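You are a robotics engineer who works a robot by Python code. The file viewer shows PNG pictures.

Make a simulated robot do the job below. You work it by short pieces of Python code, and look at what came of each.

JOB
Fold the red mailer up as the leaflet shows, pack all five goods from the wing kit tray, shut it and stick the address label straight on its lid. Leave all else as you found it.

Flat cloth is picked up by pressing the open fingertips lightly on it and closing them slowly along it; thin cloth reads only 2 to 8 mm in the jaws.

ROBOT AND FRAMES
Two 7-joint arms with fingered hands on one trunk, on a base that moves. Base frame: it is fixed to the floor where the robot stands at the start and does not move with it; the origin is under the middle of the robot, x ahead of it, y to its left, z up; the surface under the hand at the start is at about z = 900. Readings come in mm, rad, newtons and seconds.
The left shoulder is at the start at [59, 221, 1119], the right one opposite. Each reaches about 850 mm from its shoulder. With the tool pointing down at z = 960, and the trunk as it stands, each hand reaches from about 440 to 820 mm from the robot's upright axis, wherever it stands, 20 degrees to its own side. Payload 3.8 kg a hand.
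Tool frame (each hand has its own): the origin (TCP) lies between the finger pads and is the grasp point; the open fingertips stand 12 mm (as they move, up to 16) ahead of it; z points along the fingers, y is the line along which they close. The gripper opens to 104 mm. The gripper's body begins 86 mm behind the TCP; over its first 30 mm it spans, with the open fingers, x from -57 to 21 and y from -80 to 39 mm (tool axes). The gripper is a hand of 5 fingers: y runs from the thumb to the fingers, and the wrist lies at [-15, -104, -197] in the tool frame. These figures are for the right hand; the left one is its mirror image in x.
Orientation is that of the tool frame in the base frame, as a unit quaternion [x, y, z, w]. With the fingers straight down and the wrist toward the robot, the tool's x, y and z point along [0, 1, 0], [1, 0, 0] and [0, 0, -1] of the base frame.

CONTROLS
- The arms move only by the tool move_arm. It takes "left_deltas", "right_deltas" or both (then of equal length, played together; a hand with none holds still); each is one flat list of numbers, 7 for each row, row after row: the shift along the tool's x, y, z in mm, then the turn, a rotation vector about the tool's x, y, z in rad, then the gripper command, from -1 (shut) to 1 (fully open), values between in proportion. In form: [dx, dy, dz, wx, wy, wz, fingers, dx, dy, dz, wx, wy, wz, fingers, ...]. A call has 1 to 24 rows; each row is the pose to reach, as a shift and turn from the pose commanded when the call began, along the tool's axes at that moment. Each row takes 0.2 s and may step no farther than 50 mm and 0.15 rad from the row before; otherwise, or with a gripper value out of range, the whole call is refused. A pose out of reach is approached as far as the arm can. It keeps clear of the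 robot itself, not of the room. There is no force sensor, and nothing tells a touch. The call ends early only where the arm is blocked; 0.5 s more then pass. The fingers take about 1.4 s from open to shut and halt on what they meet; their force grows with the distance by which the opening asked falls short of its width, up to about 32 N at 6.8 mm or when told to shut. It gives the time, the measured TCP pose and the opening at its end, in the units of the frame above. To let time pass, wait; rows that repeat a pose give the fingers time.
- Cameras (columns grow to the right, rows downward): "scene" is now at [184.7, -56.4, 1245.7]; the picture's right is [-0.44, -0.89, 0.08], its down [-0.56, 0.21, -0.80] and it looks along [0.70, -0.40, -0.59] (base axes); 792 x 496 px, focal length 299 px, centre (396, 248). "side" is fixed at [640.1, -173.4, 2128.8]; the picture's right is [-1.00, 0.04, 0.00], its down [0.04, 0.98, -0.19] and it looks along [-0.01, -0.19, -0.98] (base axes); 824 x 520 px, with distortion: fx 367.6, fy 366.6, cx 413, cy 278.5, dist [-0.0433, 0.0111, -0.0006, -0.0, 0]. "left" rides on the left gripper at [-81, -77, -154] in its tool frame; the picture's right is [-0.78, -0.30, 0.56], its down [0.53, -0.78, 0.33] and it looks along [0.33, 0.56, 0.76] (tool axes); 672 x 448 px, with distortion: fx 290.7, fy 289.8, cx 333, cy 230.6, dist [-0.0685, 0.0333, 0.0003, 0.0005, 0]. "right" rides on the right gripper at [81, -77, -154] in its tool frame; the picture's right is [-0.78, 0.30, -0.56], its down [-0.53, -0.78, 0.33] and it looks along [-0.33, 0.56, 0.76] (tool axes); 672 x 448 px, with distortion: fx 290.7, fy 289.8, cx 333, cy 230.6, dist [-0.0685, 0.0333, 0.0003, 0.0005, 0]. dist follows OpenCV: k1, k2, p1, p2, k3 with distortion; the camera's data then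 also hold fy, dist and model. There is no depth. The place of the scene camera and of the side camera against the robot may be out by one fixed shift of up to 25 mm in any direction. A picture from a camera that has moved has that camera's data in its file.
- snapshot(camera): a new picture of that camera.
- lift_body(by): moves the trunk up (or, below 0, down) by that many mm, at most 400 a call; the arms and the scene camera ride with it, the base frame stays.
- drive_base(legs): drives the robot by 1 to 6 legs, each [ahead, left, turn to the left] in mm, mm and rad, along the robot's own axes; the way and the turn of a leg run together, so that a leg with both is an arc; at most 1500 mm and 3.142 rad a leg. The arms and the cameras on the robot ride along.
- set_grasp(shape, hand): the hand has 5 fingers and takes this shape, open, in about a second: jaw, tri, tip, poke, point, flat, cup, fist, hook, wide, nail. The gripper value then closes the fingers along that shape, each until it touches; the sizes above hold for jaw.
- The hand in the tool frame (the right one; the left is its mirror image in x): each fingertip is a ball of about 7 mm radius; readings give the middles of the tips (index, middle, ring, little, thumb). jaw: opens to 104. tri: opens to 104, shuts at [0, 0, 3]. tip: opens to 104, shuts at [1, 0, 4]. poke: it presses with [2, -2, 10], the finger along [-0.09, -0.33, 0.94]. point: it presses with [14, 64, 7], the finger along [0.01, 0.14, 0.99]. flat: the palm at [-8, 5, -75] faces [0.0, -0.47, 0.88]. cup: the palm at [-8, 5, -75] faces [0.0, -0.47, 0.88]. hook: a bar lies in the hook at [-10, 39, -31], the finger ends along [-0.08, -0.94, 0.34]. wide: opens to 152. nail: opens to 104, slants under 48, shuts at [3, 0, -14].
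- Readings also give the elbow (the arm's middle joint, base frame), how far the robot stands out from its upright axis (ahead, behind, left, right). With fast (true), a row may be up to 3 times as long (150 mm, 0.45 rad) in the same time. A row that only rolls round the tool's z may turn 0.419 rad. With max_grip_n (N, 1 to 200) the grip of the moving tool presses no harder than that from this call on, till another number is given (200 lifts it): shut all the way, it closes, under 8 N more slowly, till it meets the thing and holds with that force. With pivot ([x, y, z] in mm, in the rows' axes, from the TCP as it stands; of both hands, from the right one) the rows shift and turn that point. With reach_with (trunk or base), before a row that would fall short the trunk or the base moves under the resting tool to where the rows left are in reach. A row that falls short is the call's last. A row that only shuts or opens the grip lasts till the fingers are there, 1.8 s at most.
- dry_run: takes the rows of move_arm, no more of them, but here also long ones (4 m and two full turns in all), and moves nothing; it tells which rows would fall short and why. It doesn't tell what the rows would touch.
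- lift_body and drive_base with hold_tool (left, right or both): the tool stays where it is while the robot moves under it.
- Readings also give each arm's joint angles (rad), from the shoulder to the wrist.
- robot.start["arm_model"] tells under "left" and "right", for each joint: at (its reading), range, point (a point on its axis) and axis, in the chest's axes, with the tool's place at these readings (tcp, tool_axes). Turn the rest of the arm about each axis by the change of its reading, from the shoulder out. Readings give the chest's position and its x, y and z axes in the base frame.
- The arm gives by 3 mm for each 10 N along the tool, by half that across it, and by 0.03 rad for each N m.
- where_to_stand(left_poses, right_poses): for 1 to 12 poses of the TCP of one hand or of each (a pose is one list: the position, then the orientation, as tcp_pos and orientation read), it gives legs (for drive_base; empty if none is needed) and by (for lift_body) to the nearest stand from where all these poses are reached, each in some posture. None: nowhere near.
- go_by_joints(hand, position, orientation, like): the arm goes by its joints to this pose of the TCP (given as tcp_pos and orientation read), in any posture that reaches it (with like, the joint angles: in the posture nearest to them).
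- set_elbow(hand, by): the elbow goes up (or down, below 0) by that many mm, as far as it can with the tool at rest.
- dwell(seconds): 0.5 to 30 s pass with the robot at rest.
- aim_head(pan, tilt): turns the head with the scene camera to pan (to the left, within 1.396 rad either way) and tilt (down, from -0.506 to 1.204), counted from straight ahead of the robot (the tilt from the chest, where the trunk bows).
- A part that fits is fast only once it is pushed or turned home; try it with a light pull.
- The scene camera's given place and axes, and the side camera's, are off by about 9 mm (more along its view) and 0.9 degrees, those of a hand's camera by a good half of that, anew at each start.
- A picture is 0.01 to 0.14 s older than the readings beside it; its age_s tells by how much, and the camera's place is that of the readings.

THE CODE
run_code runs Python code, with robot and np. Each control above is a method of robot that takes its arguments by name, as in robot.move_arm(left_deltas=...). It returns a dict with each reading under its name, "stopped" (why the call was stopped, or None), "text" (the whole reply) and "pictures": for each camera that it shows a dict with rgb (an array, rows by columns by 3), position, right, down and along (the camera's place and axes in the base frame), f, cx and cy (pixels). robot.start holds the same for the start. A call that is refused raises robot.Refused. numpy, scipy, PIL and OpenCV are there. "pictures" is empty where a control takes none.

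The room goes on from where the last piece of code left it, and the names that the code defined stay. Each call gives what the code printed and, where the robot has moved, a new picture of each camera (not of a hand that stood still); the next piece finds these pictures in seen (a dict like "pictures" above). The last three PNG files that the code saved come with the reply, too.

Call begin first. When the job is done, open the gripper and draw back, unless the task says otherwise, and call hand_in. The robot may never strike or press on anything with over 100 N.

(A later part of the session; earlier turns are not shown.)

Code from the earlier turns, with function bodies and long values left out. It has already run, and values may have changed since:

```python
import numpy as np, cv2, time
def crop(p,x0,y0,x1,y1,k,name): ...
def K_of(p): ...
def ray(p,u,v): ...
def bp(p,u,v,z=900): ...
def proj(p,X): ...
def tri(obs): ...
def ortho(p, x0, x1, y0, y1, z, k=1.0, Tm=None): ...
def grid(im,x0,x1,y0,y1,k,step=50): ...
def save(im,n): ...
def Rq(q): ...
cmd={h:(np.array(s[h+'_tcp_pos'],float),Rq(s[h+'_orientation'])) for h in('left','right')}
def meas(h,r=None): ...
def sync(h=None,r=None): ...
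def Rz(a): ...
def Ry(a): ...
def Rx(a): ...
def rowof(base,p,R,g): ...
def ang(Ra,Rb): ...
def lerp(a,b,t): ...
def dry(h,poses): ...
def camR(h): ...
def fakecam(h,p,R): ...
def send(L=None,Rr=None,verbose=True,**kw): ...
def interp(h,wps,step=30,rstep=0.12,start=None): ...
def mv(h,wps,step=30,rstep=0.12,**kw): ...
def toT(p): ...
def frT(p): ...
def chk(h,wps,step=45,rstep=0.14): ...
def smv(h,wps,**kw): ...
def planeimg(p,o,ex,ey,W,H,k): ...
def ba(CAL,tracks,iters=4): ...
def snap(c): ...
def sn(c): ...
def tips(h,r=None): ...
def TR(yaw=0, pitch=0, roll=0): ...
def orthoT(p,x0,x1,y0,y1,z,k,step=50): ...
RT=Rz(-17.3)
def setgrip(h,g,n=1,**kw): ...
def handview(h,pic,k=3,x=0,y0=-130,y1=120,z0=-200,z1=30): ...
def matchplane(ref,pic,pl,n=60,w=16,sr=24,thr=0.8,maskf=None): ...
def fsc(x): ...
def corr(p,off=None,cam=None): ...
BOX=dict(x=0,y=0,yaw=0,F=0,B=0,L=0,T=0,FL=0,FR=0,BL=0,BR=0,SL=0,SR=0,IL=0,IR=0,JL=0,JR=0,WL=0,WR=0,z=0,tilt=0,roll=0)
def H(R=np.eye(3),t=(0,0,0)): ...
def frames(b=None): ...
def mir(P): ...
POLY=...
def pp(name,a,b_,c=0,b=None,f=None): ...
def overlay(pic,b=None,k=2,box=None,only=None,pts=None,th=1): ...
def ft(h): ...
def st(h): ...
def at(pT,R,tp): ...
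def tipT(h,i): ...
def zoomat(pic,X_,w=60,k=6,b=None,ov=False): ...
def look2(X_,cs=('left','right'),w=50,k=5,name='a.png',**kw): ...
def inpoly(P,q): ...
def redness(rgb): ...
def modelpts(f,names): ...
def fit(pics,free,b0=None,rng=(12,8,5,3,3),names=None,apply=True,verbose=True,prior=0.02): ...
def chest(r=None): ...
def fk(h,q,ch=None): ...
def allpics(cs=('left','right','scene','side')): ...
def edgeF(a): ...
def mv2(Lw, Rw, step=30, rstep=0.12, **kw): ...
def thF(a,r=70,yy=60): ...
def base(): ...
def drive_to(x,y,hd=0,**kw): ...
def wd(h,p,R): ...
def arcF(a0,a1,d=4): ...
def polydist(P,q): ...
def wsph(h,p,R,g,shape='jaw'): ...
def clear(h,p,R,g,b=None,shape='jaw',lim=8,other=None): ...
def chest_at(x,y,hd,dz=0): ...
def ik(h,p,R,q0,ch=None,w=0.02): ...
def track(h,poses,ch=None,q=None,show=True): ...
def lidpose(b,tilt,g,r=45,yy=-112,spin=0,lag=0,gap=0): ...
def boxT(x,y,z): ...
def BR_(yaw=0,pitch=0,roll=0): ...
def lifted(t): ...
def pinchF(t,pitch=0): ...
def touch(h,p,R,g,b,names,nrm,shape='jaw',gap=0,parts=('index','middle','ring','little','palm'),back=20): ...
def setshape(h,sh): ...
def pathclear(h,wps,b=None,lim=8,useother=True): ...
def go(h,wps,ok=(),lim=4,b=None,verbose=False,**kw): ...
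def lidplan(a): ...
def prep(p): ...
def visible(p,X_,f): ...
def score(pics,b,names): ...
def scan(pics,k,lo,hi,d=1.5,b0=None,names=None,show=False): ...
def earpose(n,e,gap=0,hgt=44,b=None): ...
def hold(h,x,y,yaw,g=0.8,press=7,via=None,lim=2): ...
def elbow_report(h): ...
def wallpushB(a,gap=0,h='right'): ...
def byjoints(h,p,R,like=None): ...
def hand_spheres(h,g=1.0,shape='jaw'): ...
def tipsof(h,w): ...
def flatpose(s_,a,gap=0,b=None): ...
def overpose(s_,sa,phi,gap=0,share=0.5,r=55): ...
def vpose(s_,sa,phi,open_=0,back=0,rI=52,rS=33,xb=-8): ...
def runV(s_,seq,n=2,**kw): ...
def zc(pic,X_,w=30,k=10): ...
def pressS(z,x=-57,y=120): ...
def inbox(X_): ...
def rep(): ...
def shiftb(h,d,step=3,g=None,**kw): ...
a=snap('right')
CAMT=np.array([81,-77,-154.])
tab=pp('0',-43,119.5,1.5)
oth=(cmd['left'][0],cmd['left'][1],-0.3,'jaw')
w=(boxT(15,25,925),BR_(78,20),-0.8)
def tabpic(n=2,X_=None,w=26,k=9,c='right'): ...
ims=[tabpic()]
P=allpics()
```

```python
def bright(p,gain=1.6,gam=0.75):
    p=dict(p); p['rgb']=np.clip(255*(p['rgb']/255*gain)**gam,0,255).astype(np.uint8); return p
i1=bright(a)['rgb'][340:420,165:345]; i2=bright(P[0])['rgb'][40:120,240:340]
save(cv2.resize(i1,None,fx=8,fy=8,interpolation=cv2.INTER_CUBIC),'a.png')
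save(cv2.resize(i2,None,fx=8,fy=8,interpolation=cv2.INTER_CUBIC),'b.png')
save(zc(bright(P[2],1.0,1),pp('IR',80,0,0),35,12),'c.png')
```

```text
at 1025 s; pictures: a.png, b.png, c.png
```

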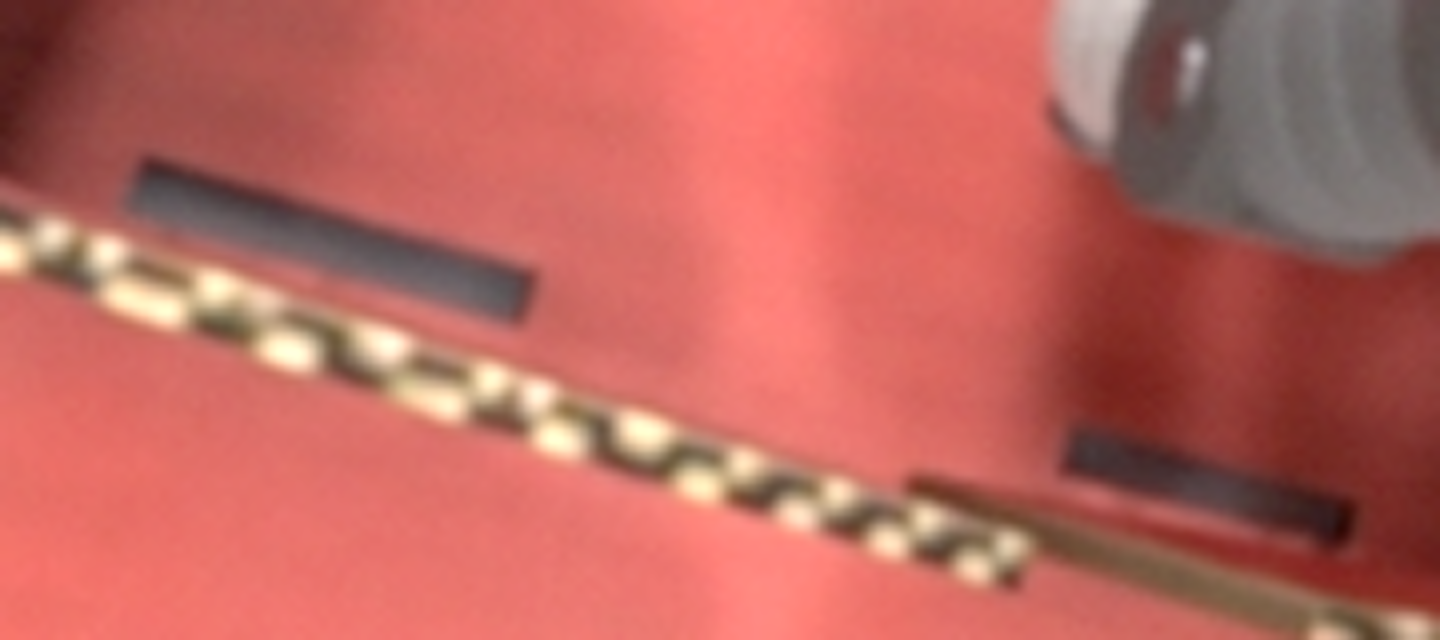

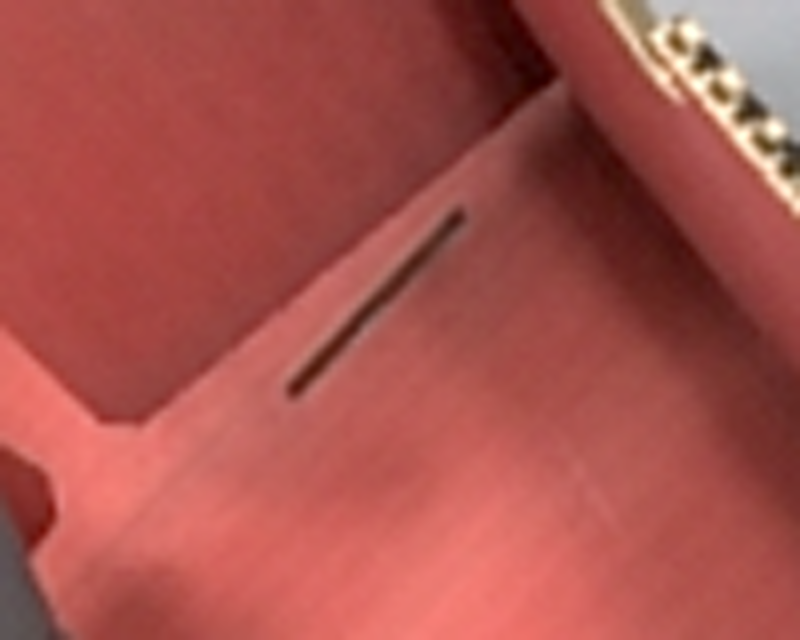

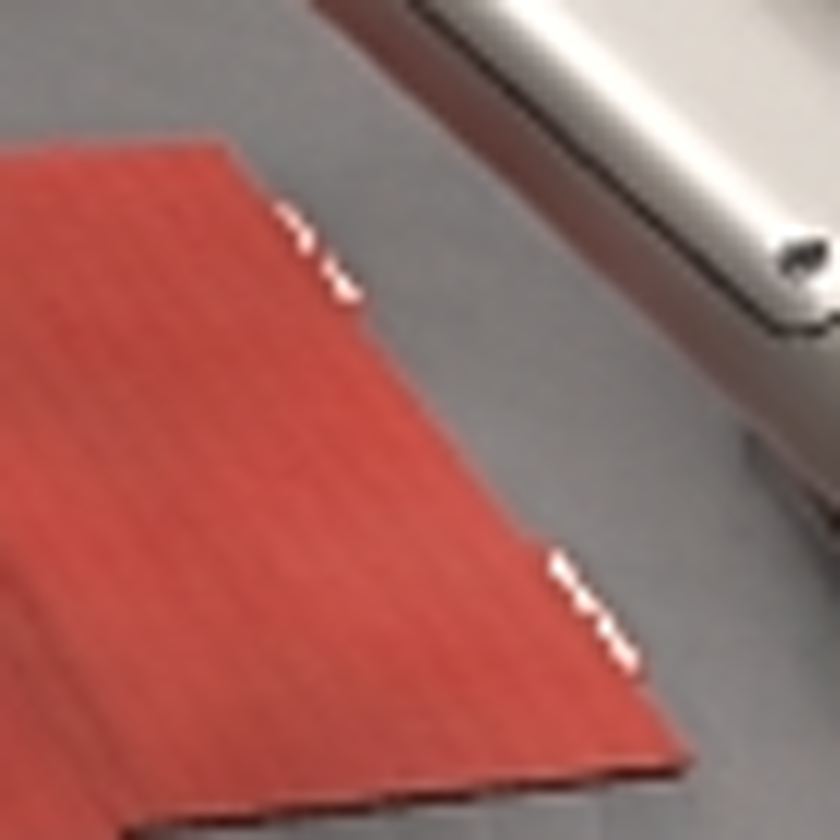

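```python
shiftb('left',[0,0,-3],2)
tab=pp('0',-43,119.5,1.5)
ims=[tabpic()]; print(inbox(tips('left'))[[0,1,4]].tolist(),(RT.T@(meas('left')[0]-cmd['left'][0])).round(1))
for i in range(3): robot.dwell(seconds=30)
ims.append(tabpic())
for i in range(2):
    shiftb('left',[0,0,5],3); ims.append(tabpic()); print(inbox(tips('left'))[[0,1,4]].tolist(),(RT.T@(meas('left')[0]-cmd['left'][0])).round(1))
for g in (-0.85,-0.75,-0.65,-0.55,-0.4):
    setgrip('left',g,3,verbose=False); ims.append(tabpic()); print(g,inbox(tips('left'))[[0,1,4]].tolist())
save(np.vstack([np.hstack(ims[i:i+3]) for i in (0,3,6)]),'a.png')
```

```text
[[-16.5, 114.4, 931.6], [2.3, 113.5, 933.3], [-8.5, 131.9, 934.5]] [-0.4  0.8 11.6]
[[-16.8, 114.0, 932.7], [0.7, 112.9, 933.3], [-8.8, 131.4, 935.6]] [-0.7  0.2  7.7]
[[-17.1, 114.5, 930.0], [0.5, 113.5, 932.1], [-9.0, 132.0, 934.6]] [-0.9  0.8  1.6]
-0.85 [[-14.9, 113.6, 928.4], [2.8, 112.7, 929.2], [-7.9, 134.1, 932.8]]
-0.75 [[-15.3, 111.8, 928.2], [3.3, 109.9, 928.6], [-8.1, 135.3, 932.5]]
-0.65 [[-15.5, 108.3, 928.3], [2.3, 107.3, 928.5], [-7.7, 137.8, 934.1]]
-0.55 [[-14.2, 104.4, 926.6], [2.8, 104.7, 927.3], [-6.5, 144.2, 932.5]]
-0.4 [[-14.6, 100.6, 926.7], [2.8, 100.2, 926.3], [-6.3, 146.9, 933.2]]
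at 1122 s; pictures: scene, left, side, a.png
```

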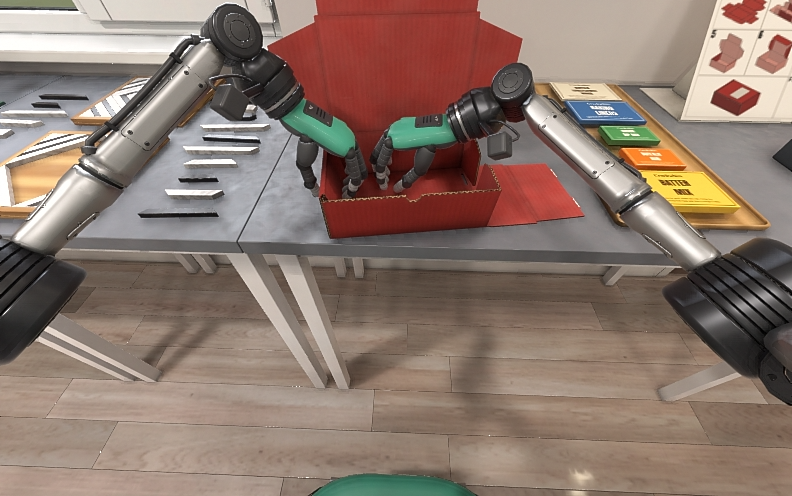

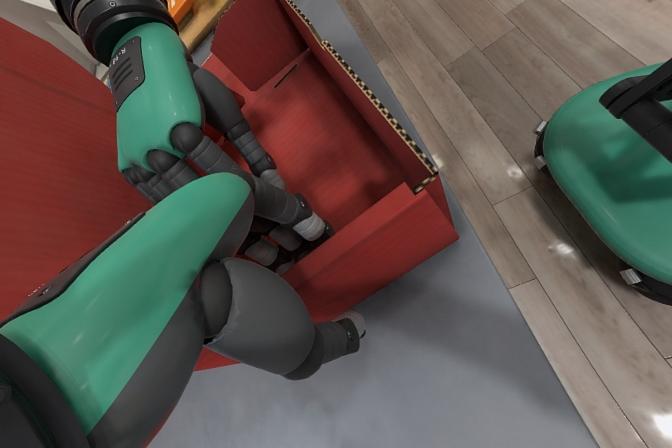

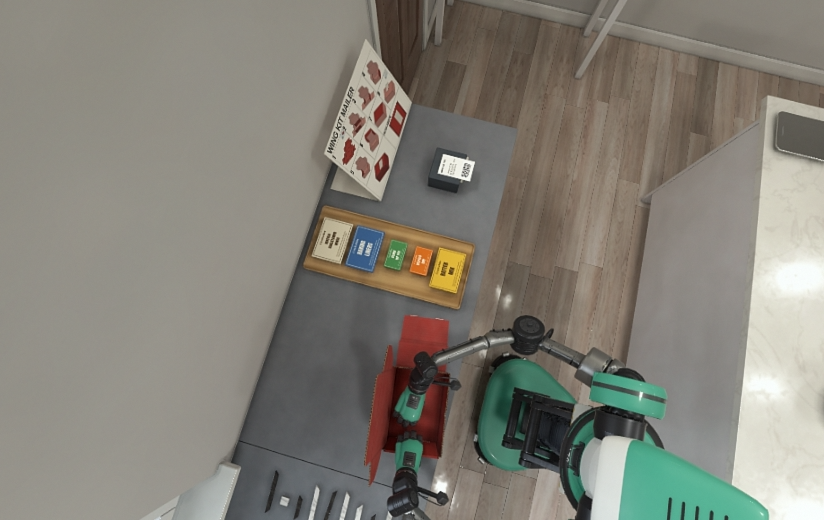

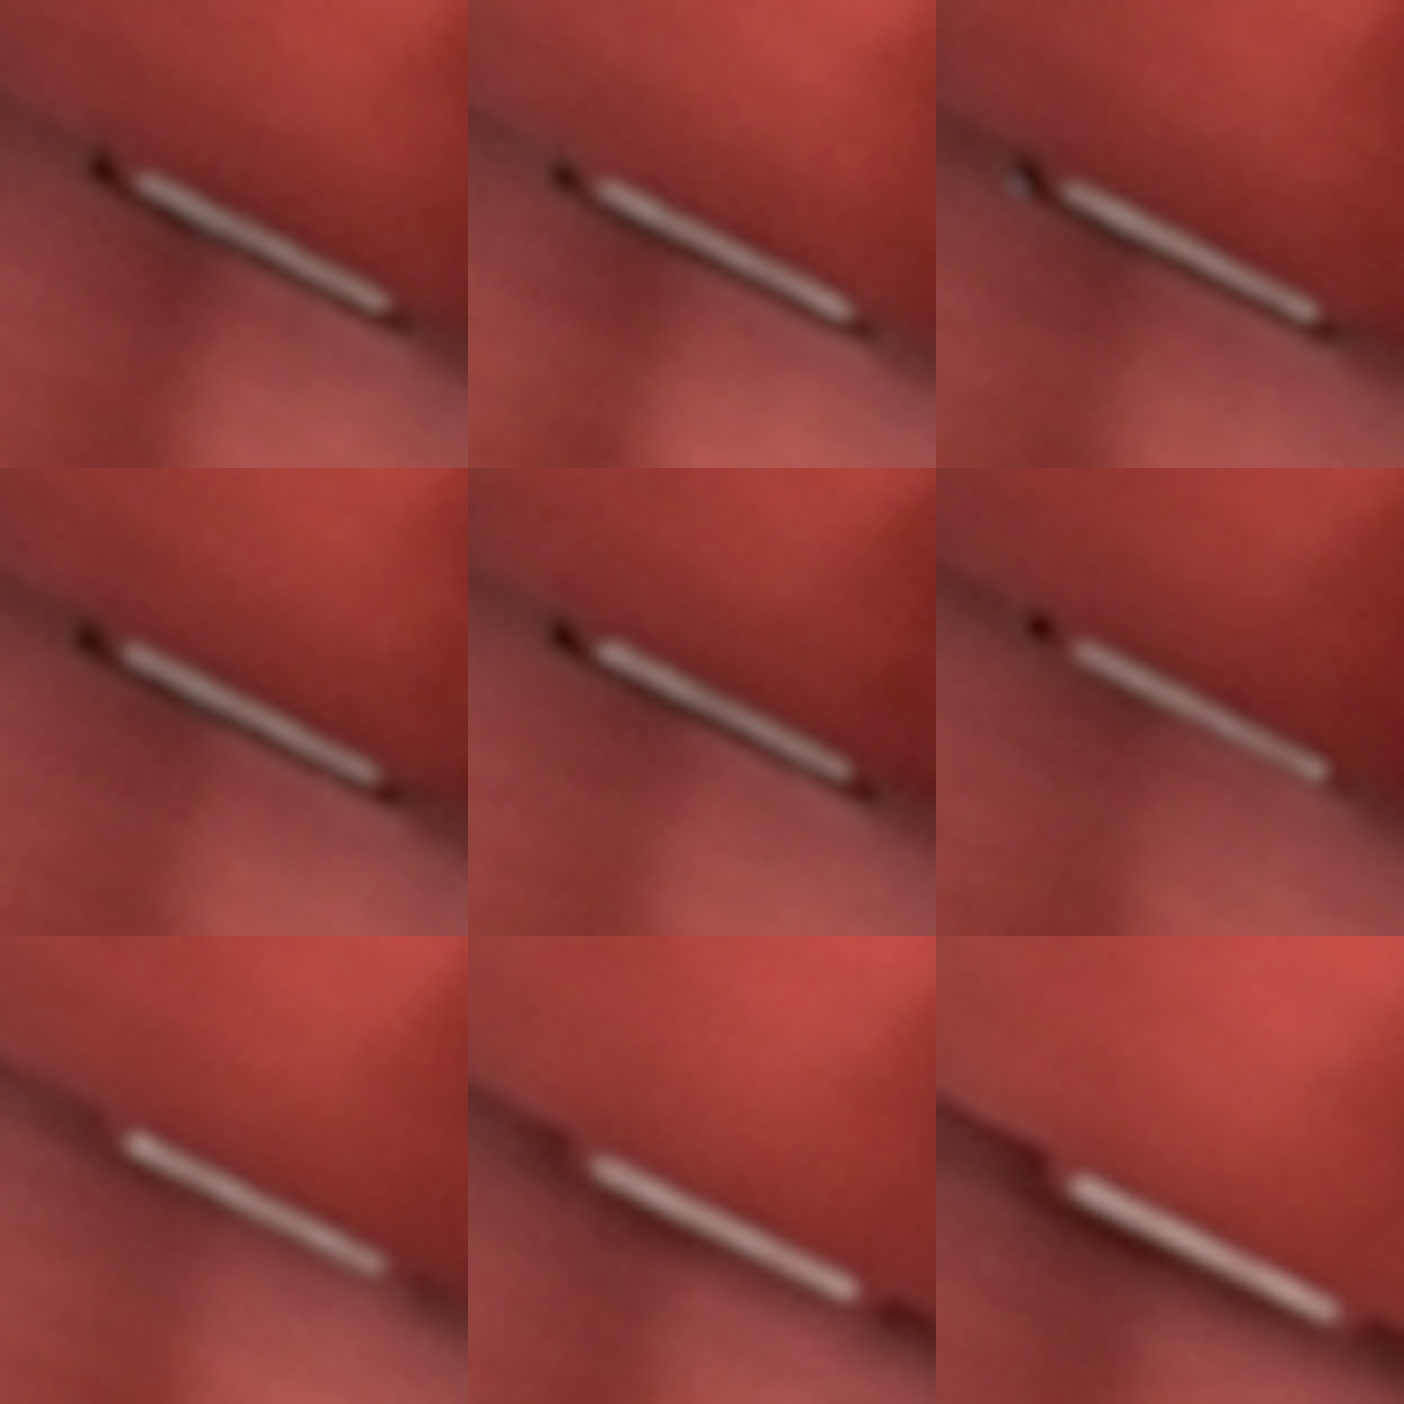

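```python
P=allpics()
fit(P,['x','y','yaw','F','B','L','FR','BR'],names=['0','F','B','L','T','WL','WR','FR','BR','SR','JR','IR'])
b=fit(P,['SL'],names=['SL','JL'],apply=False,b0={'SL':87})
def fingerset(h,g,shape='jaw'):
    C,r,nm=wsph(h,np.zeros(3),np.eye(3),g,shape); return {str(k):(c.round(1).tolist(),float(q)) for k,c,q in zip(nm,C,r)}
print(fingerset('left',0.0)); print(fingerset('right',-0.8))
```

```text
{'x': -117.2, 'y': 18.0, 'yaw': 7.9, 'F': 85.1, 'B': 88.4, 'L': -5.3, 'FR': 88.0, 'BR': 87.1} n 1378 med 0.52
{'SL': 89.1} n 195 med 0.49
{'index0': ([-8.0, 47.5, -28.5], 8.5), 'index1': ([-6.0, 43.0, -2.7], 7.5), 'index2': ([-6.0, 33.2, 4.0], 7.0), 'thumb0': ([-2.0, -30.0, -75.0], 16.0), 'thumb1': ([-1.0, -47.5, -51.0], 10.5), 'thumb2': ([0.0, -44.0, -13.5], 8.5), 'thumb3': ([0.0, -34.2, 3.0], 8.0), 'middle0': ([10.0, 55.0, -38.5], 8.5), 'middle1': ([11.0, 44.5, -8.5], 7.5), 'middle2': ([11.0, 33.2, 4.0], 7.0), 'ring0': ([28.0, 52.0, -40.5], 8.5), 'ring1': ([27.0, 43.5, -11.5], 7.5), 'ring2': ([27.0, 33.2, 0.0], 7.0), 'little0': ([45.0, 23.5, -47.0], 8.0), 'little1': ([43.0, 33.2, -12.0], 7.0), 'palm': ([32.4, -42.0, -120.0], 17.0), 'flange': ([15.0, -80.0, -168.0], 32.0), 'wrist': ([-7.0, -104.0, -197.0], 36.0), 'stalk': ([-65.0, -82.0, -164.0], 9.0), 'cam': ([-87.0, -87.0, -168.0], 27.0)}
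{'index0': ([8.0, 32.3, -24.3], 8.5), 'index1': ([6.0, 23.7, -1.1], 7.5), 'index2': ([6.0, 12.2, 4.0], 7.0), 'thumb0': ([2.0, -30.0, -75.0], 16.0), 'thumb1': ([1.0, -36.7, -49.2], 10.5), 'thumb2': ([0.0, -24.7, -12.2], 8.5), 'thumb3': ([0.0, -13.2, 3.0], 8.0), 'middle0': ([-10.0, 39.2, -33.5], 8.5), 'middle1': ([-11.0, 24.7, -5.3], 7.5), 'middle2': ([-11.0, 12.2, 4.0], 7.0), 'ring0': ([-28.0, 36.2, -35.5], 8.5), 'ring1': ([-27.0, 23.7, -8.3], 7.5), 'ring2': ([-27.0, 12.2, 0.0], 7.0), 'little0': ([-45.0, 15.8, -48.0], 8.0), 'little1': ([-43.0, 12.2, -12.0], 7.0), 'palm': ([-32.4, -42.0, -120.0], 17.0), 'flange': ([-15.0, -80.0, -168.0], 32.0), 'wrist': ([7.0, -104.0, -197.0], 36.0), 'stalk': ([65.0, -82.0, -164.0], 9.0), 'cam': ([87.0, -87.0, -168.0], 27.0)}
at 1122 s; pictures: none, as the robot has not moved
```

```python
shiftb('right',[0,-30,3],15)
BOX.update(SL=87,JL=78,IL=92)
setgrip('left',0,3,verbose=False)
shiftb('left',[0,0,85],15)
def strippose(s_,y=119.5,z=992,pitch=18,g=0.0,x=0):
    h='left' if s_=='L' else 'right'; sg=1 if s_=='R' else -1
    R=BR_(90*sg,pitch); yy=np.interp(g,[-1,-0.9,-0.3,0.3,1],[7,9.5,25.5,41,59])
    return (boxT(x,-sg*y,z)-R@np.array([-2.5*sg,yy,4]),R,g)
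def panelpose(s_,y=110,z=922,pitch=25,g=-0.8,x=5,yaw=86):
    h='right' if s_=='L' else 'left'; sg=1 if s_=='L' else -1
    R=BR_(yaw*sg,pitch); yy=np.interp(g,[-1,-0.9,-0.3,0.3,1],[7,9.5,25.5,41,59])
    return (boxT(x,sg*y,z)-R@np.array([-2.5*sg,yy,4]),R,g)
b90=dict(SL=90,JL=90,IL=90)
wl=strippose('L')
for pit in (20,25,30,35):
    wr=panelpose('L',pitch=pit,z=925)
    print(pit,clear('right',*wr,b=b90,lim=12,other=(*wl,'jaw')),inbox(wr[0]+wr[1]@CAMT),wd('right',*wr[:2]))
print(clear('left',*wl,b=b90,lim=15),chk('left',[wl]))
P=allpics()
b=fit(P,['x','y','yaw','F','B','L','SL','JL','IL'])
save(np.hstack([overlay(P[0],k=3,box=(200,50,500,350)),overlay(P[1],k=3,box=(150,20,450,320))]),'a.png')
```

```text
20 {'0': ('thumb3', 6.5), 'FL': ('index0', -5.6), 'BL': ('middle1', -9.6), 'SL': ('middle0', -6.5), 'JL': ('middle0', -8.2), 'IL': ('index0', -9.6), 'table': ('thumb3', 9.3), 'hand': ('middle0', 'middle1', -10.2)} [ -87.9  -21.7 1043. ] 565.6155717046875
25 {'0': ('thumb3', 4.4), 'FL': ('index1', -4.4), 'BL': ('middle0', -7.2), 'SL': ('middle0', -2.6), 'JL': ('middle0', -3.1), 'IL': ('middle0', -9.9), 'table': ('thumb3', 7.2), 'hand': ('middle0', 'middle1', -3.6)} [ -88.6  -31.4 1030.5] 564.9249821496439
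30 {'0': ('thumb3', 2.4), 'FL': ('index1', -3.9), 'BL': ('middle1', -3.7), 'SL': ('index1', -1.5), 'JL': ('middle0', -0.2), 'IL': ('index1', -9.0), 'table': ('thumb3', 5.2), 'hand': ('middle0', 'middle2', 0.5)} [ -89.2  -40.  1017.2] 565.3668569013737
35 {'0': ('thumb3', 0.5), 'F': ('cam', -0.2), 'FL': ('index1', -3.4), 'BL': ('middle1', -2.5), 'SL': ('index1', -0.6), 'JL': ('middle0', 3.9), 'IL': ('index1', -8.1), 'table': ('thumb3', 3.3), 'hand': ('middle0', 'middle2', 5.0)} [ -89.7  -47.4 1003.3] 566.9351957107832
{'FL': ('index2', 12.1), 'BL': ('ring2', 10.9), 'SL': ('index2', 2.1), 'JL': ('index2', 0.2), 'IL': ('middle2', 0.3)} (True, 'every row is in reach\nleft fingertips at the last pose, as now bent (base frame): [[652.0, 129.0, 992.0], [668.0, 126.0, 992.0], [685.0, 124.0, 996.0], [699.0, 123.0, 1008.0], [668.0, 191.0, 972.0]]')
{'x': -118.2, 'y': 18.5, 'yaw': 7.9, 'F': 85.6, 'B': 85.5, 'L': -1.7, 'SL': 87.4, 'JL': 52.4, 'IL': 88.8} n 1991 med 0.5
at 1126 s; pictures: scene, right, left, side, a.png
```

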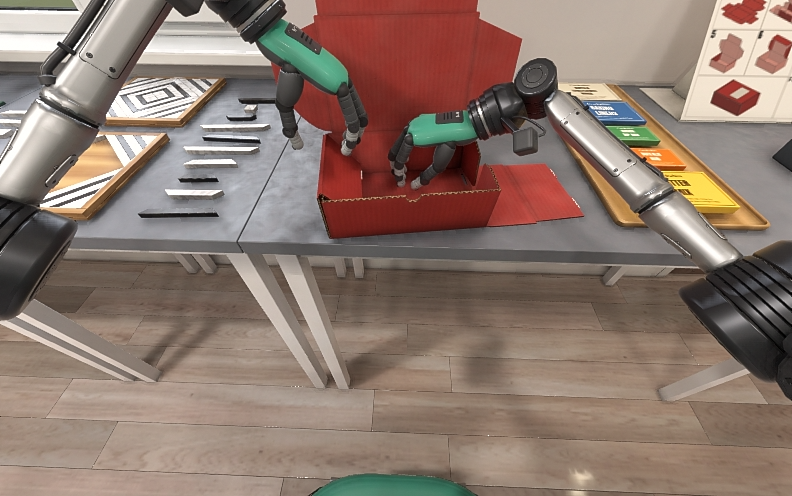

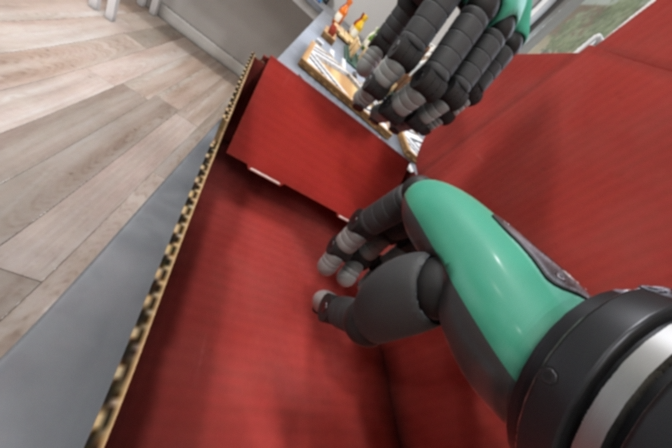

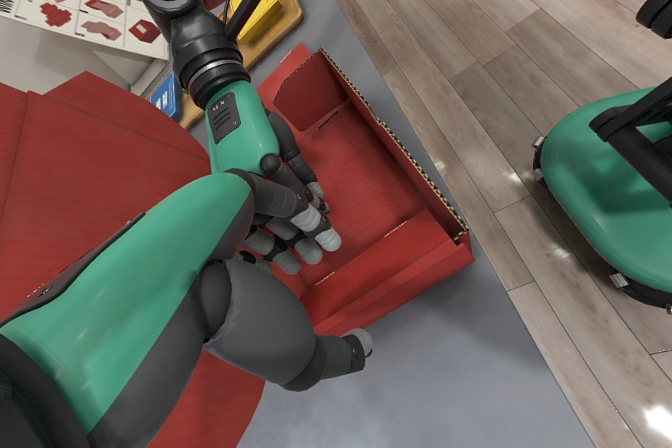

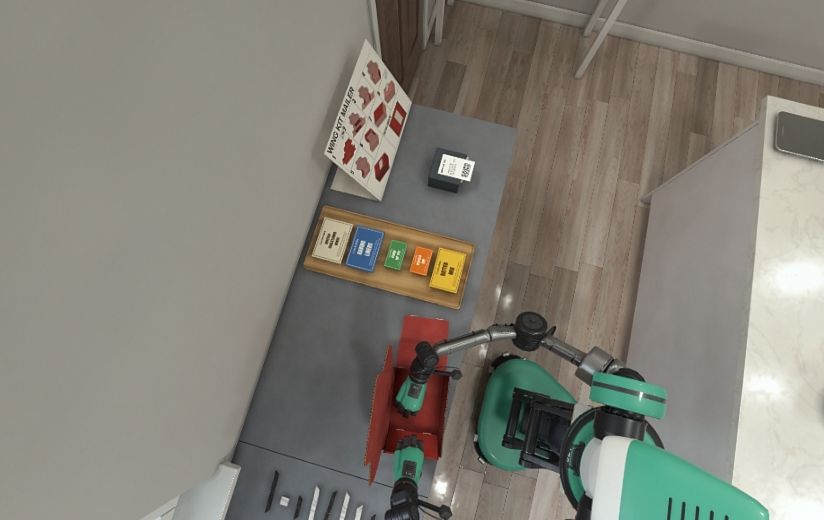

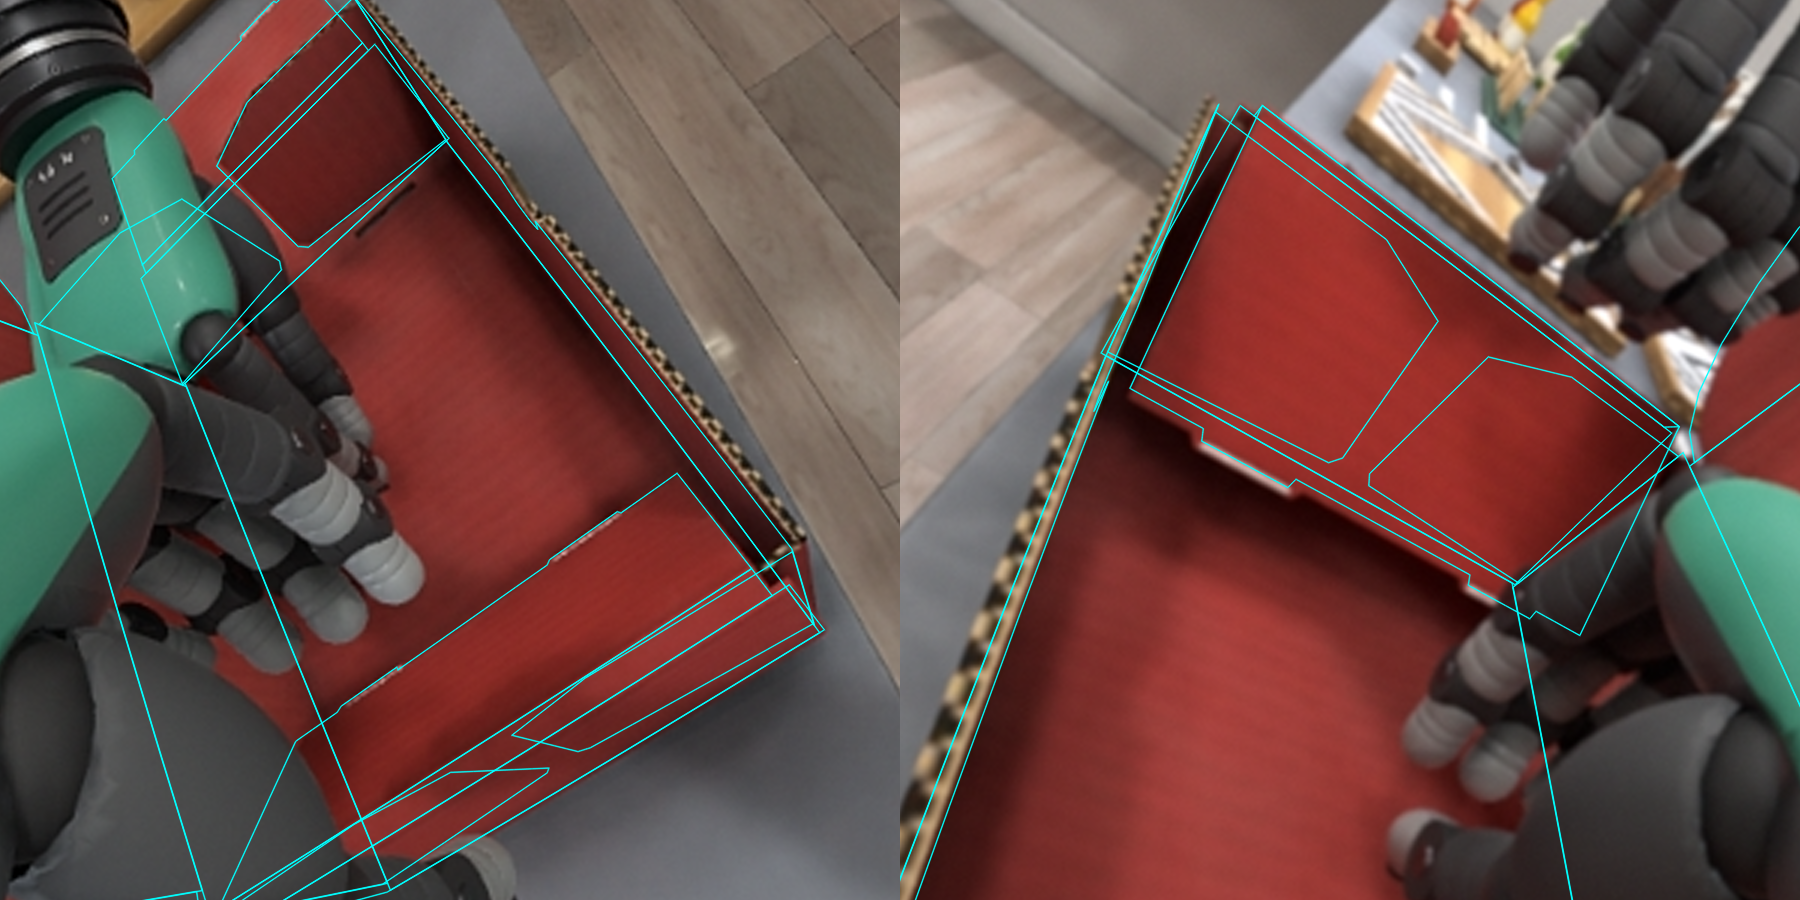

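```python
BOX.update(JL=58,IL=83)
print(inbox(pp('IL',0,0,0)))
def lrep(h='left',idx=[0,1]): return '%s tips %s err %s'%(h,inbox(tips(h))[idx].tolist(),(frames()['0'][:3,:3].T@(meas(h)[0]-cmd[h][0])).round(1))
go('left',[strippose('L',123,1008)],lim=3)
for z in (1000,997,994,991):
    mv('left',[strippose('L',123,z)],step=4,verbose=False); print(z,lrep())
mv('left',[strippose('L',120,990)],step=1.5,verbose=False); print(lrep())
P=allpics()
b=fit(P,['x','y','yaw','F','B','L','SL','JL','IL'],apply=False)
save(np.hstack([overlay(P[0],b,k=3,box=(200,50,500,350)),overlay(P[1],b,k=3,box=(150,20,450,320))]),'a.png')
```

```text
[ -0.  123.1 987.5]
1000 left tips [[-10.2, 124.4, 999.2], [7.1, 124.0, 1000.2]] err [-1.1  1.4 -0.2]
997 left tips [[-10.8, 124.0, 996.5], [6.5, 123.6, 997.5]] err [-1.7  1.   0.1]
994 left tips [[-9.8, 124.3, 994.3], [7.5, 124.0, 995.3]] err [-0.8  1.3  0.9]
991 left tips [[-10.2, 124.4, 994.2], [7.1, 123.9, 995.7]] err [-1.1  1.4  3.6]
left tips [[-9.8, 121.7, 993.9], [7.1, 122.5, 993.8]] err [-0.8  1.7  4.2]
{'x': -115.9, 'y': 18.5, 'yaw': 7.8, 'F': 83.9, 'B': 88.4, 'L': -4.7, 'SL': 89.2, 'JL': 58.0, 'IL': 89.0} n 1975 med 0.53
at 1131 s; pictures: scene, left, side, a.png
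```

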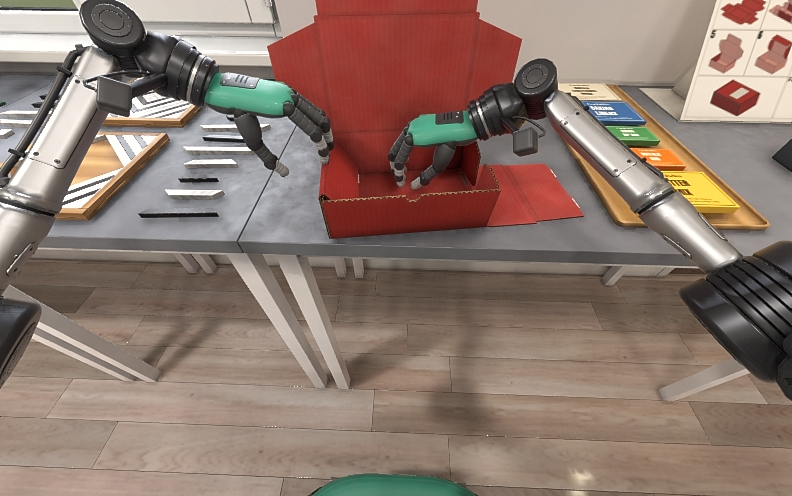

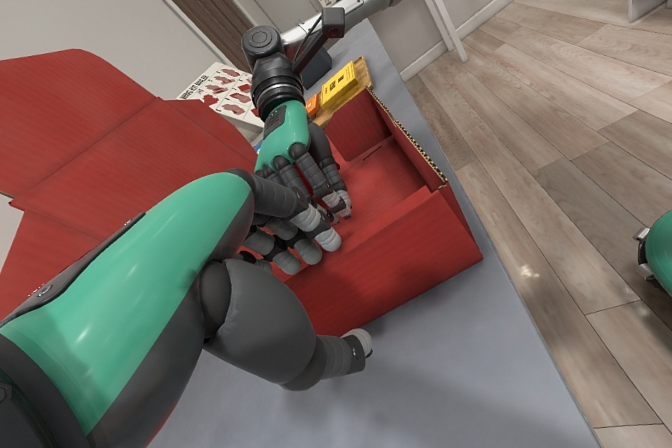

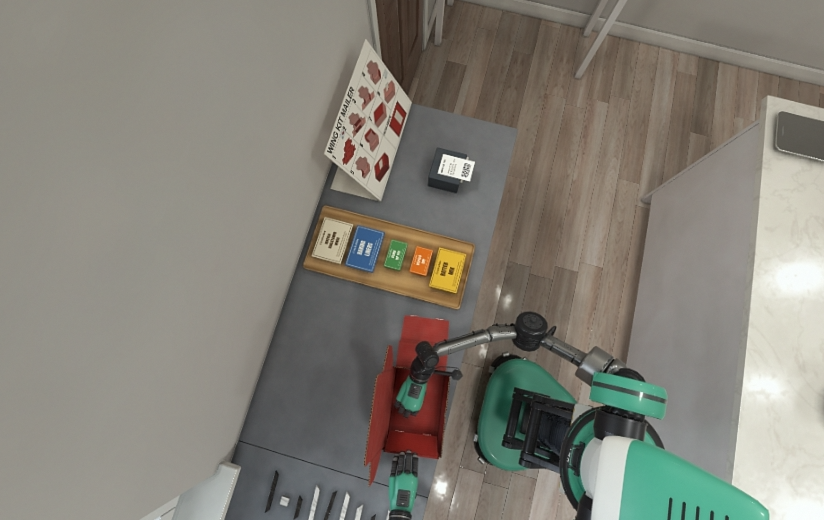

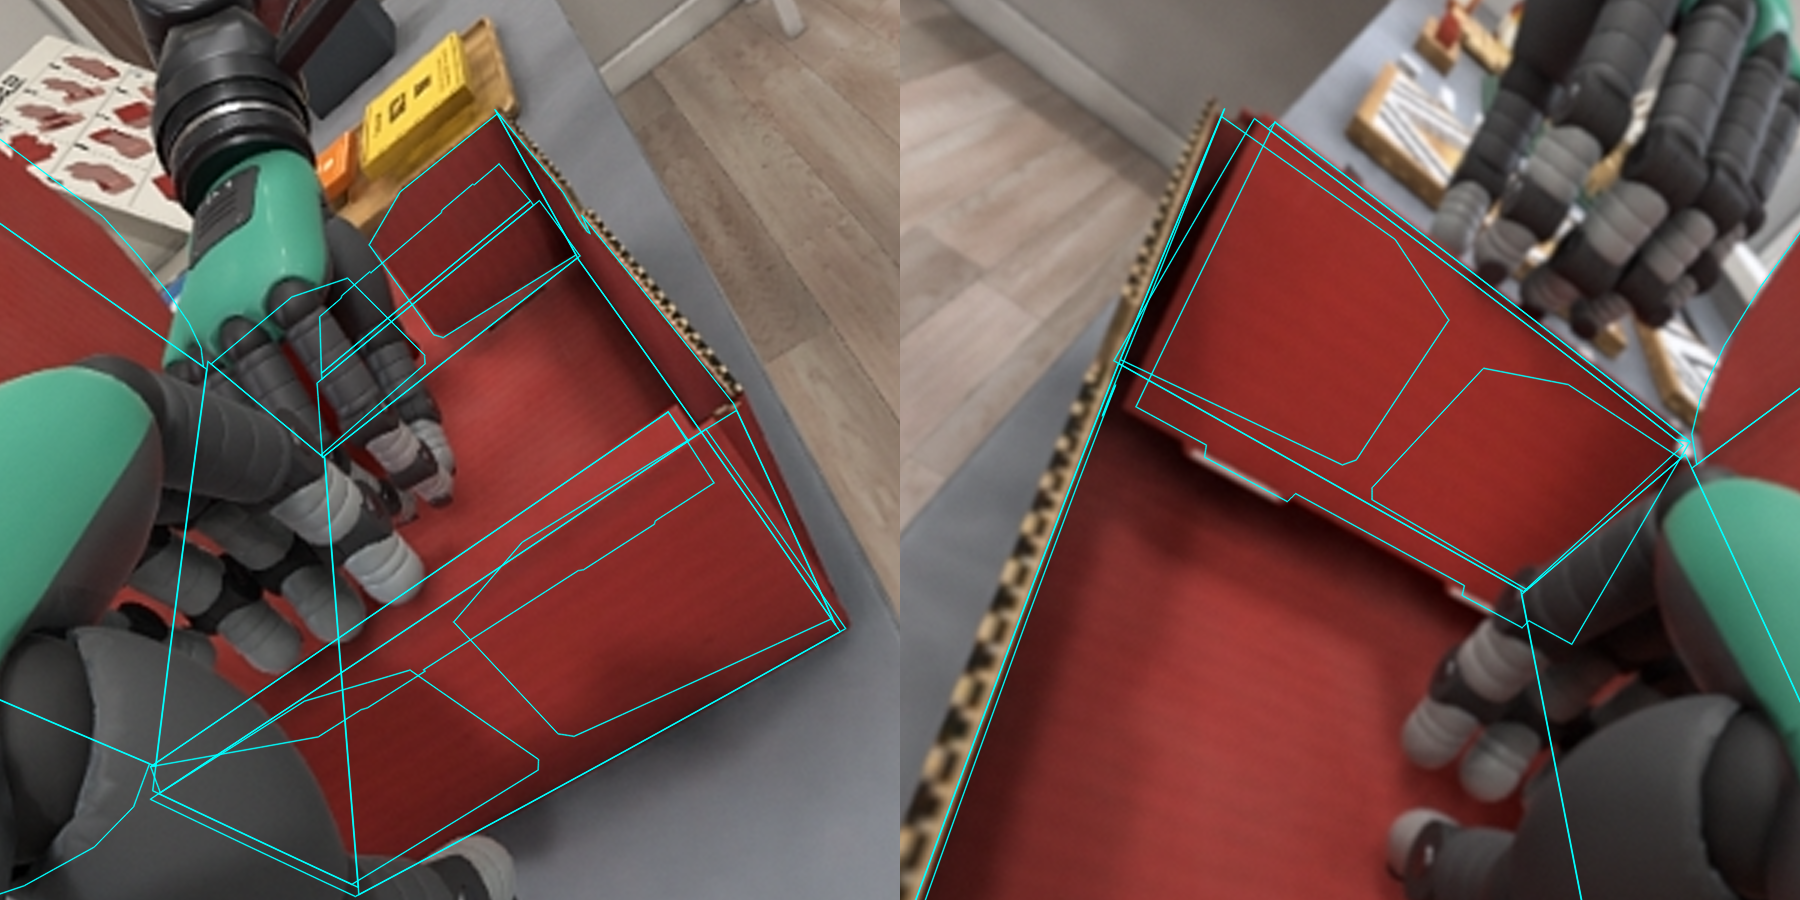

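```python
def pushpose(s_,over=0,pitch=32,z=931,x=8,yaw=86):
    h='right' if s_=='L' else 'left'; sg=1 if s_=='L' else -1
    w=panelpose(s_,y=100,z=z,pitch=pitch,x=x,yaw=yaw); n=frames()['0'][:3,1]*sg
    p=touch(h,w[0],w[1],w[2],{'S'+s_:90,'J'+s_:90,'I'+s_:90},['I'+s_],n)
    return (p+n*over,w[1],w[2])
oth=(cmd['left'][0],cmd['left'][1],0,'jaw')
for o in (-45,-20,0,3): 
    w=pushpose('L',o); print(o,inbox(w[0]),clear('right',*w,b=b90,lim=10,other=oth))
go('right',[pushpose('L',-48)],lim=3)
ims=[tabpic()]
for o in (-25,-12,-6,-3,0):
    mv('right',[pushpose('L',o)],step=5,verbose=False); ims.append(tabpic()); print(o,lrep('right'),lrep())
save(np.vstack([np.hstack(ims[i:i+3]) for i in (0,3)]),'a.png')
```

```text
-45 [  4.6  44.1 927.9] {'0': ('thumb3', 7.6)}
-20 [  4.6  69.1 927.9] {'0': ('thumb3', 7.6), 'hand': ('middle0', 'middle2', 23.5)}
0 [  4.6  89.1 927.9] {'0': ('thumb3', 7.6), 'FL': ('index1', 5.0), 'BL': ('index1', 4.7), 'SL': ('index1', 7.5), 'JL': ('middle0', 5.4), 'IL': ('index1', -0.0), 'hand': ('middle0', 'middle2', 6.4)}
3 [  4.6  92.1 927.9] {'0': ('thumb3', 7.6), 'FL': ('index1', 2.5), 'BL': ('index1', 2.3), 'SL': ('index1', 4.5), 'JL': ('middle0', 2.8), 'IL': ('index1', -3.0), 'hand': ('middle0', 'middle2', 4.2)}
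-25 right tips [[-0.9, 78.4, 931.7], [16.0, 76.9, 931.5]] err [-0.3  1.5  1.1] left tips [[-9.9, 121.6, 993.7], [7.0, 122.4, 993.7]] err [-0.9  1.6  4.1]
-12 right tips [[-0.5, 90.3, 930.9], [16.4, 88.8, 930.6]] err [0.1 0.4 0.3] left tips [[-9.4, 121.6, 993.6], [7.5, 122.4, 993.6]] err [-0.4  1.6  4. ]
-6 right tips [[-1.8, 96.3, 930.6], [15.1, 94.7, 930.3]] err [-1.2  0.4 -0. ] left tips [[-10.2, 121.1, 993.4], [7.9, 120.6, 994.3]] err [-1.2  1.1  3.8]
-3 right tips [[-0.1, 98.2, 931.3], [16.7, 96.6, 931.0]] err [ 0.4 -0.7  0.7] left tips [[-10.8, 121.2, 993.4], [7.2, 120.7, 994.9]] err [-1.7  1.1  3.8]
0 right tips [[1.0, 101.7, 930.3], [18.3, 99.7, 931.3]] err [ 1.6 -0.2 -0.3] left tips [[-10.3, 121.1, 993.4], [7.2, 121.6, 993.8]] err [-1.3  1.1  3.8]
at 1136 s; pictures: scene, right, side, a.png
```

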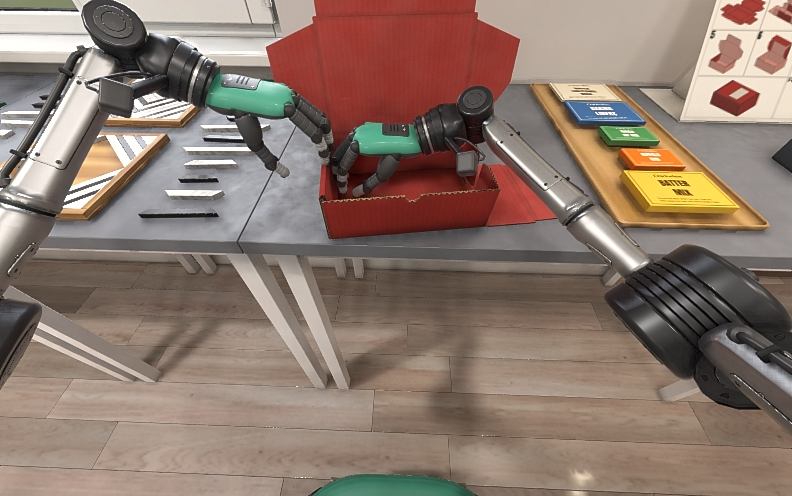

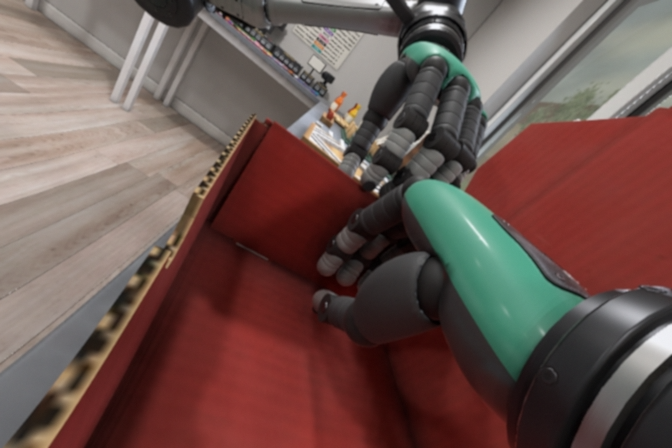

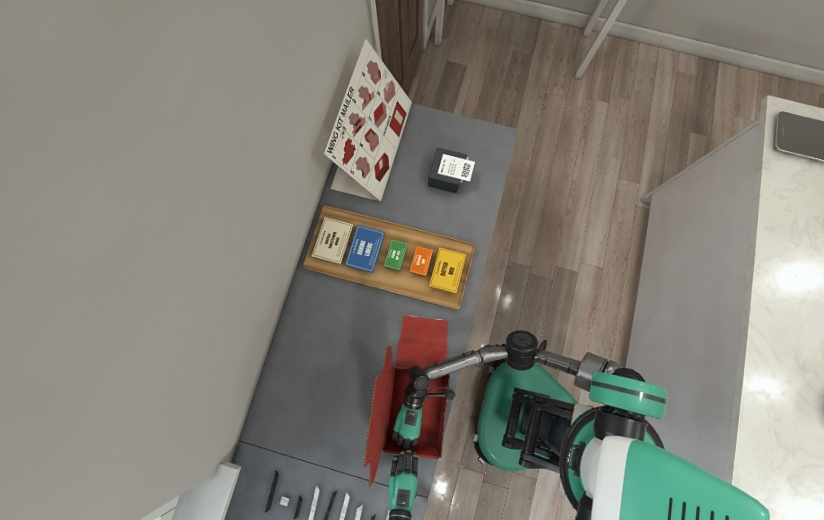

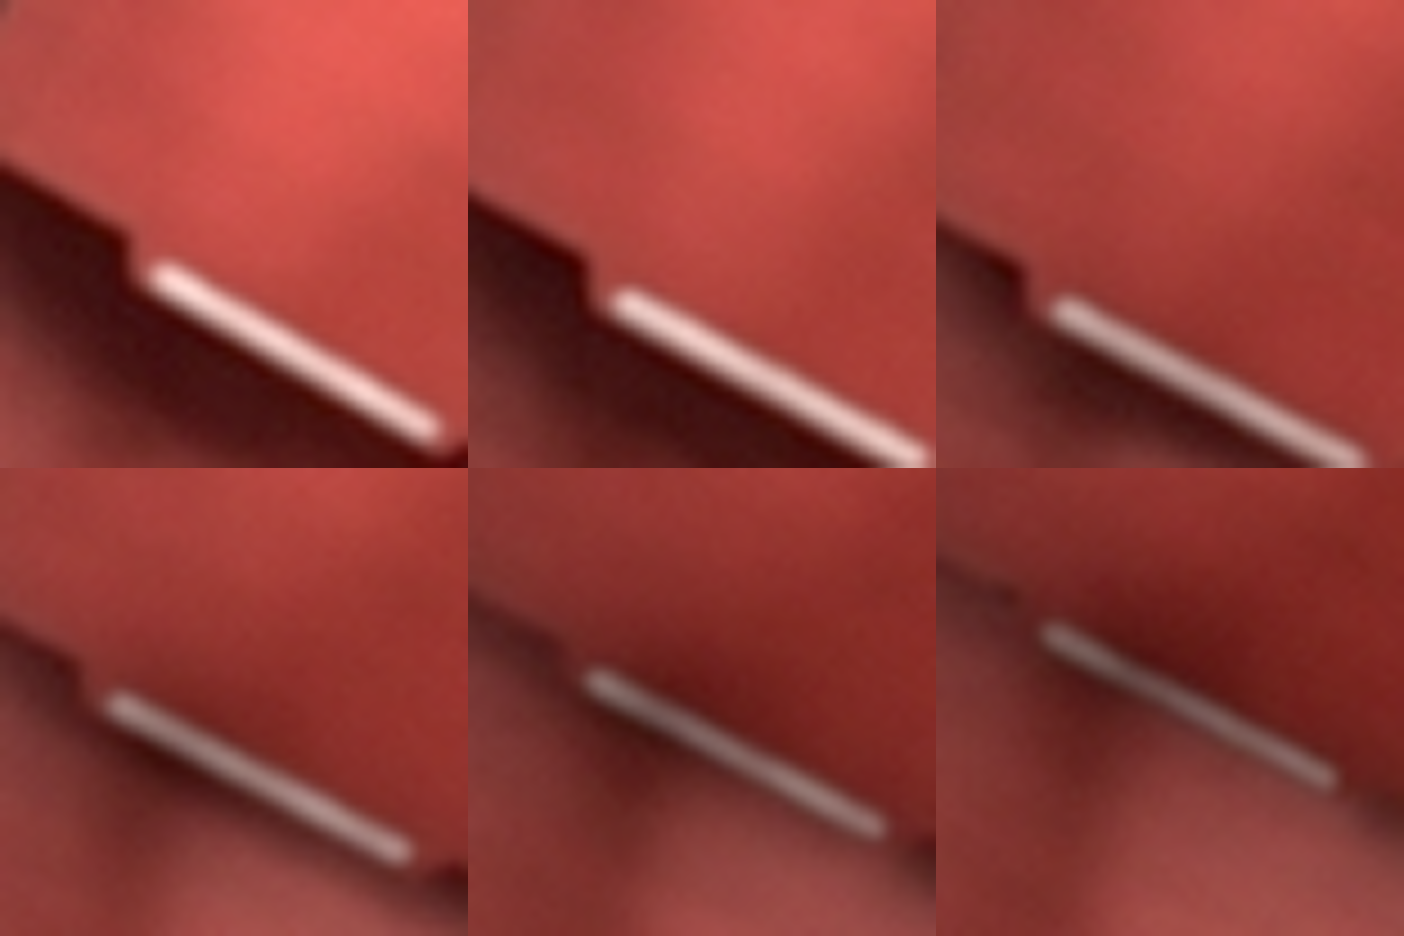

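```python
ims=[tabpic()]
for o in (2,4):
    mv('right',[pushpose('L',o)],step=5,verbose=False); ims.append(tabpic()); print(o,lrep('right'),lrep())
for z in (988,986,984):
    mv('left',[strippose('L',119,z)],step=2,verbose=False); ims.append(tabpic()); print(z,lrep('right'),lrep())
save(np.vstack([np.hstack(ims[i:i+3]) for i in (0,3)]),'a.png')
a=snap('left'); save(zc(bright(a,1.2,0.9),pp('0',-50,120,82),60,8),'b.png')
```

```text
2 right tips [[1.3, 104.4, 929.5], [17.9, 104.5, 929.8]] err [ 1.8  0.5 -1.2] left tips [[-10.3, 121.0, 993.3], [7.2, 121.5, 993.7]] err [-1.3  1.   3.7]
4 right tips [[-0.3, 105.8, 929.9], [16.6, 104.3, 929.5]] err [ 0.3 -0.2 -0.8] left tips [[-10.6, 121.0, 993.2], [6.9, 121.4, 993.6]] err [-1.5  1.   3.6]
988 right tips [[-0.3, 105.9, 929.9], [16.5, 104.4, 929.5]] err [ 0.3 -0.1 -0.8] left tips [[-11.1, 119.6, 992.6], [6.4, 120.2, 992.7]] err [-2.1  0.6  4.9]
986 right tips [[-0.5, 105.9, 930.1], [16.7, 104.0, 930.9]] err [ 0.1  0.  -0.6] left tips [[-11.6, 119.3, 992.1], [5.9, 119.9, 992.3]] err [-2.5  0.3  6.4]
984 right tips [[-1.5, 104.9, 930.0], [15.3, 104.6, 930.3]] err [-0.9 -1.1 -0.7] left tips [[-10.6, 119.8, 990.5], [6.1, 121.0, 993.0]] err [-2.2  1.3  7. ]
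at 1140 s; pictures: scene, right, side, a.png, b.png
```

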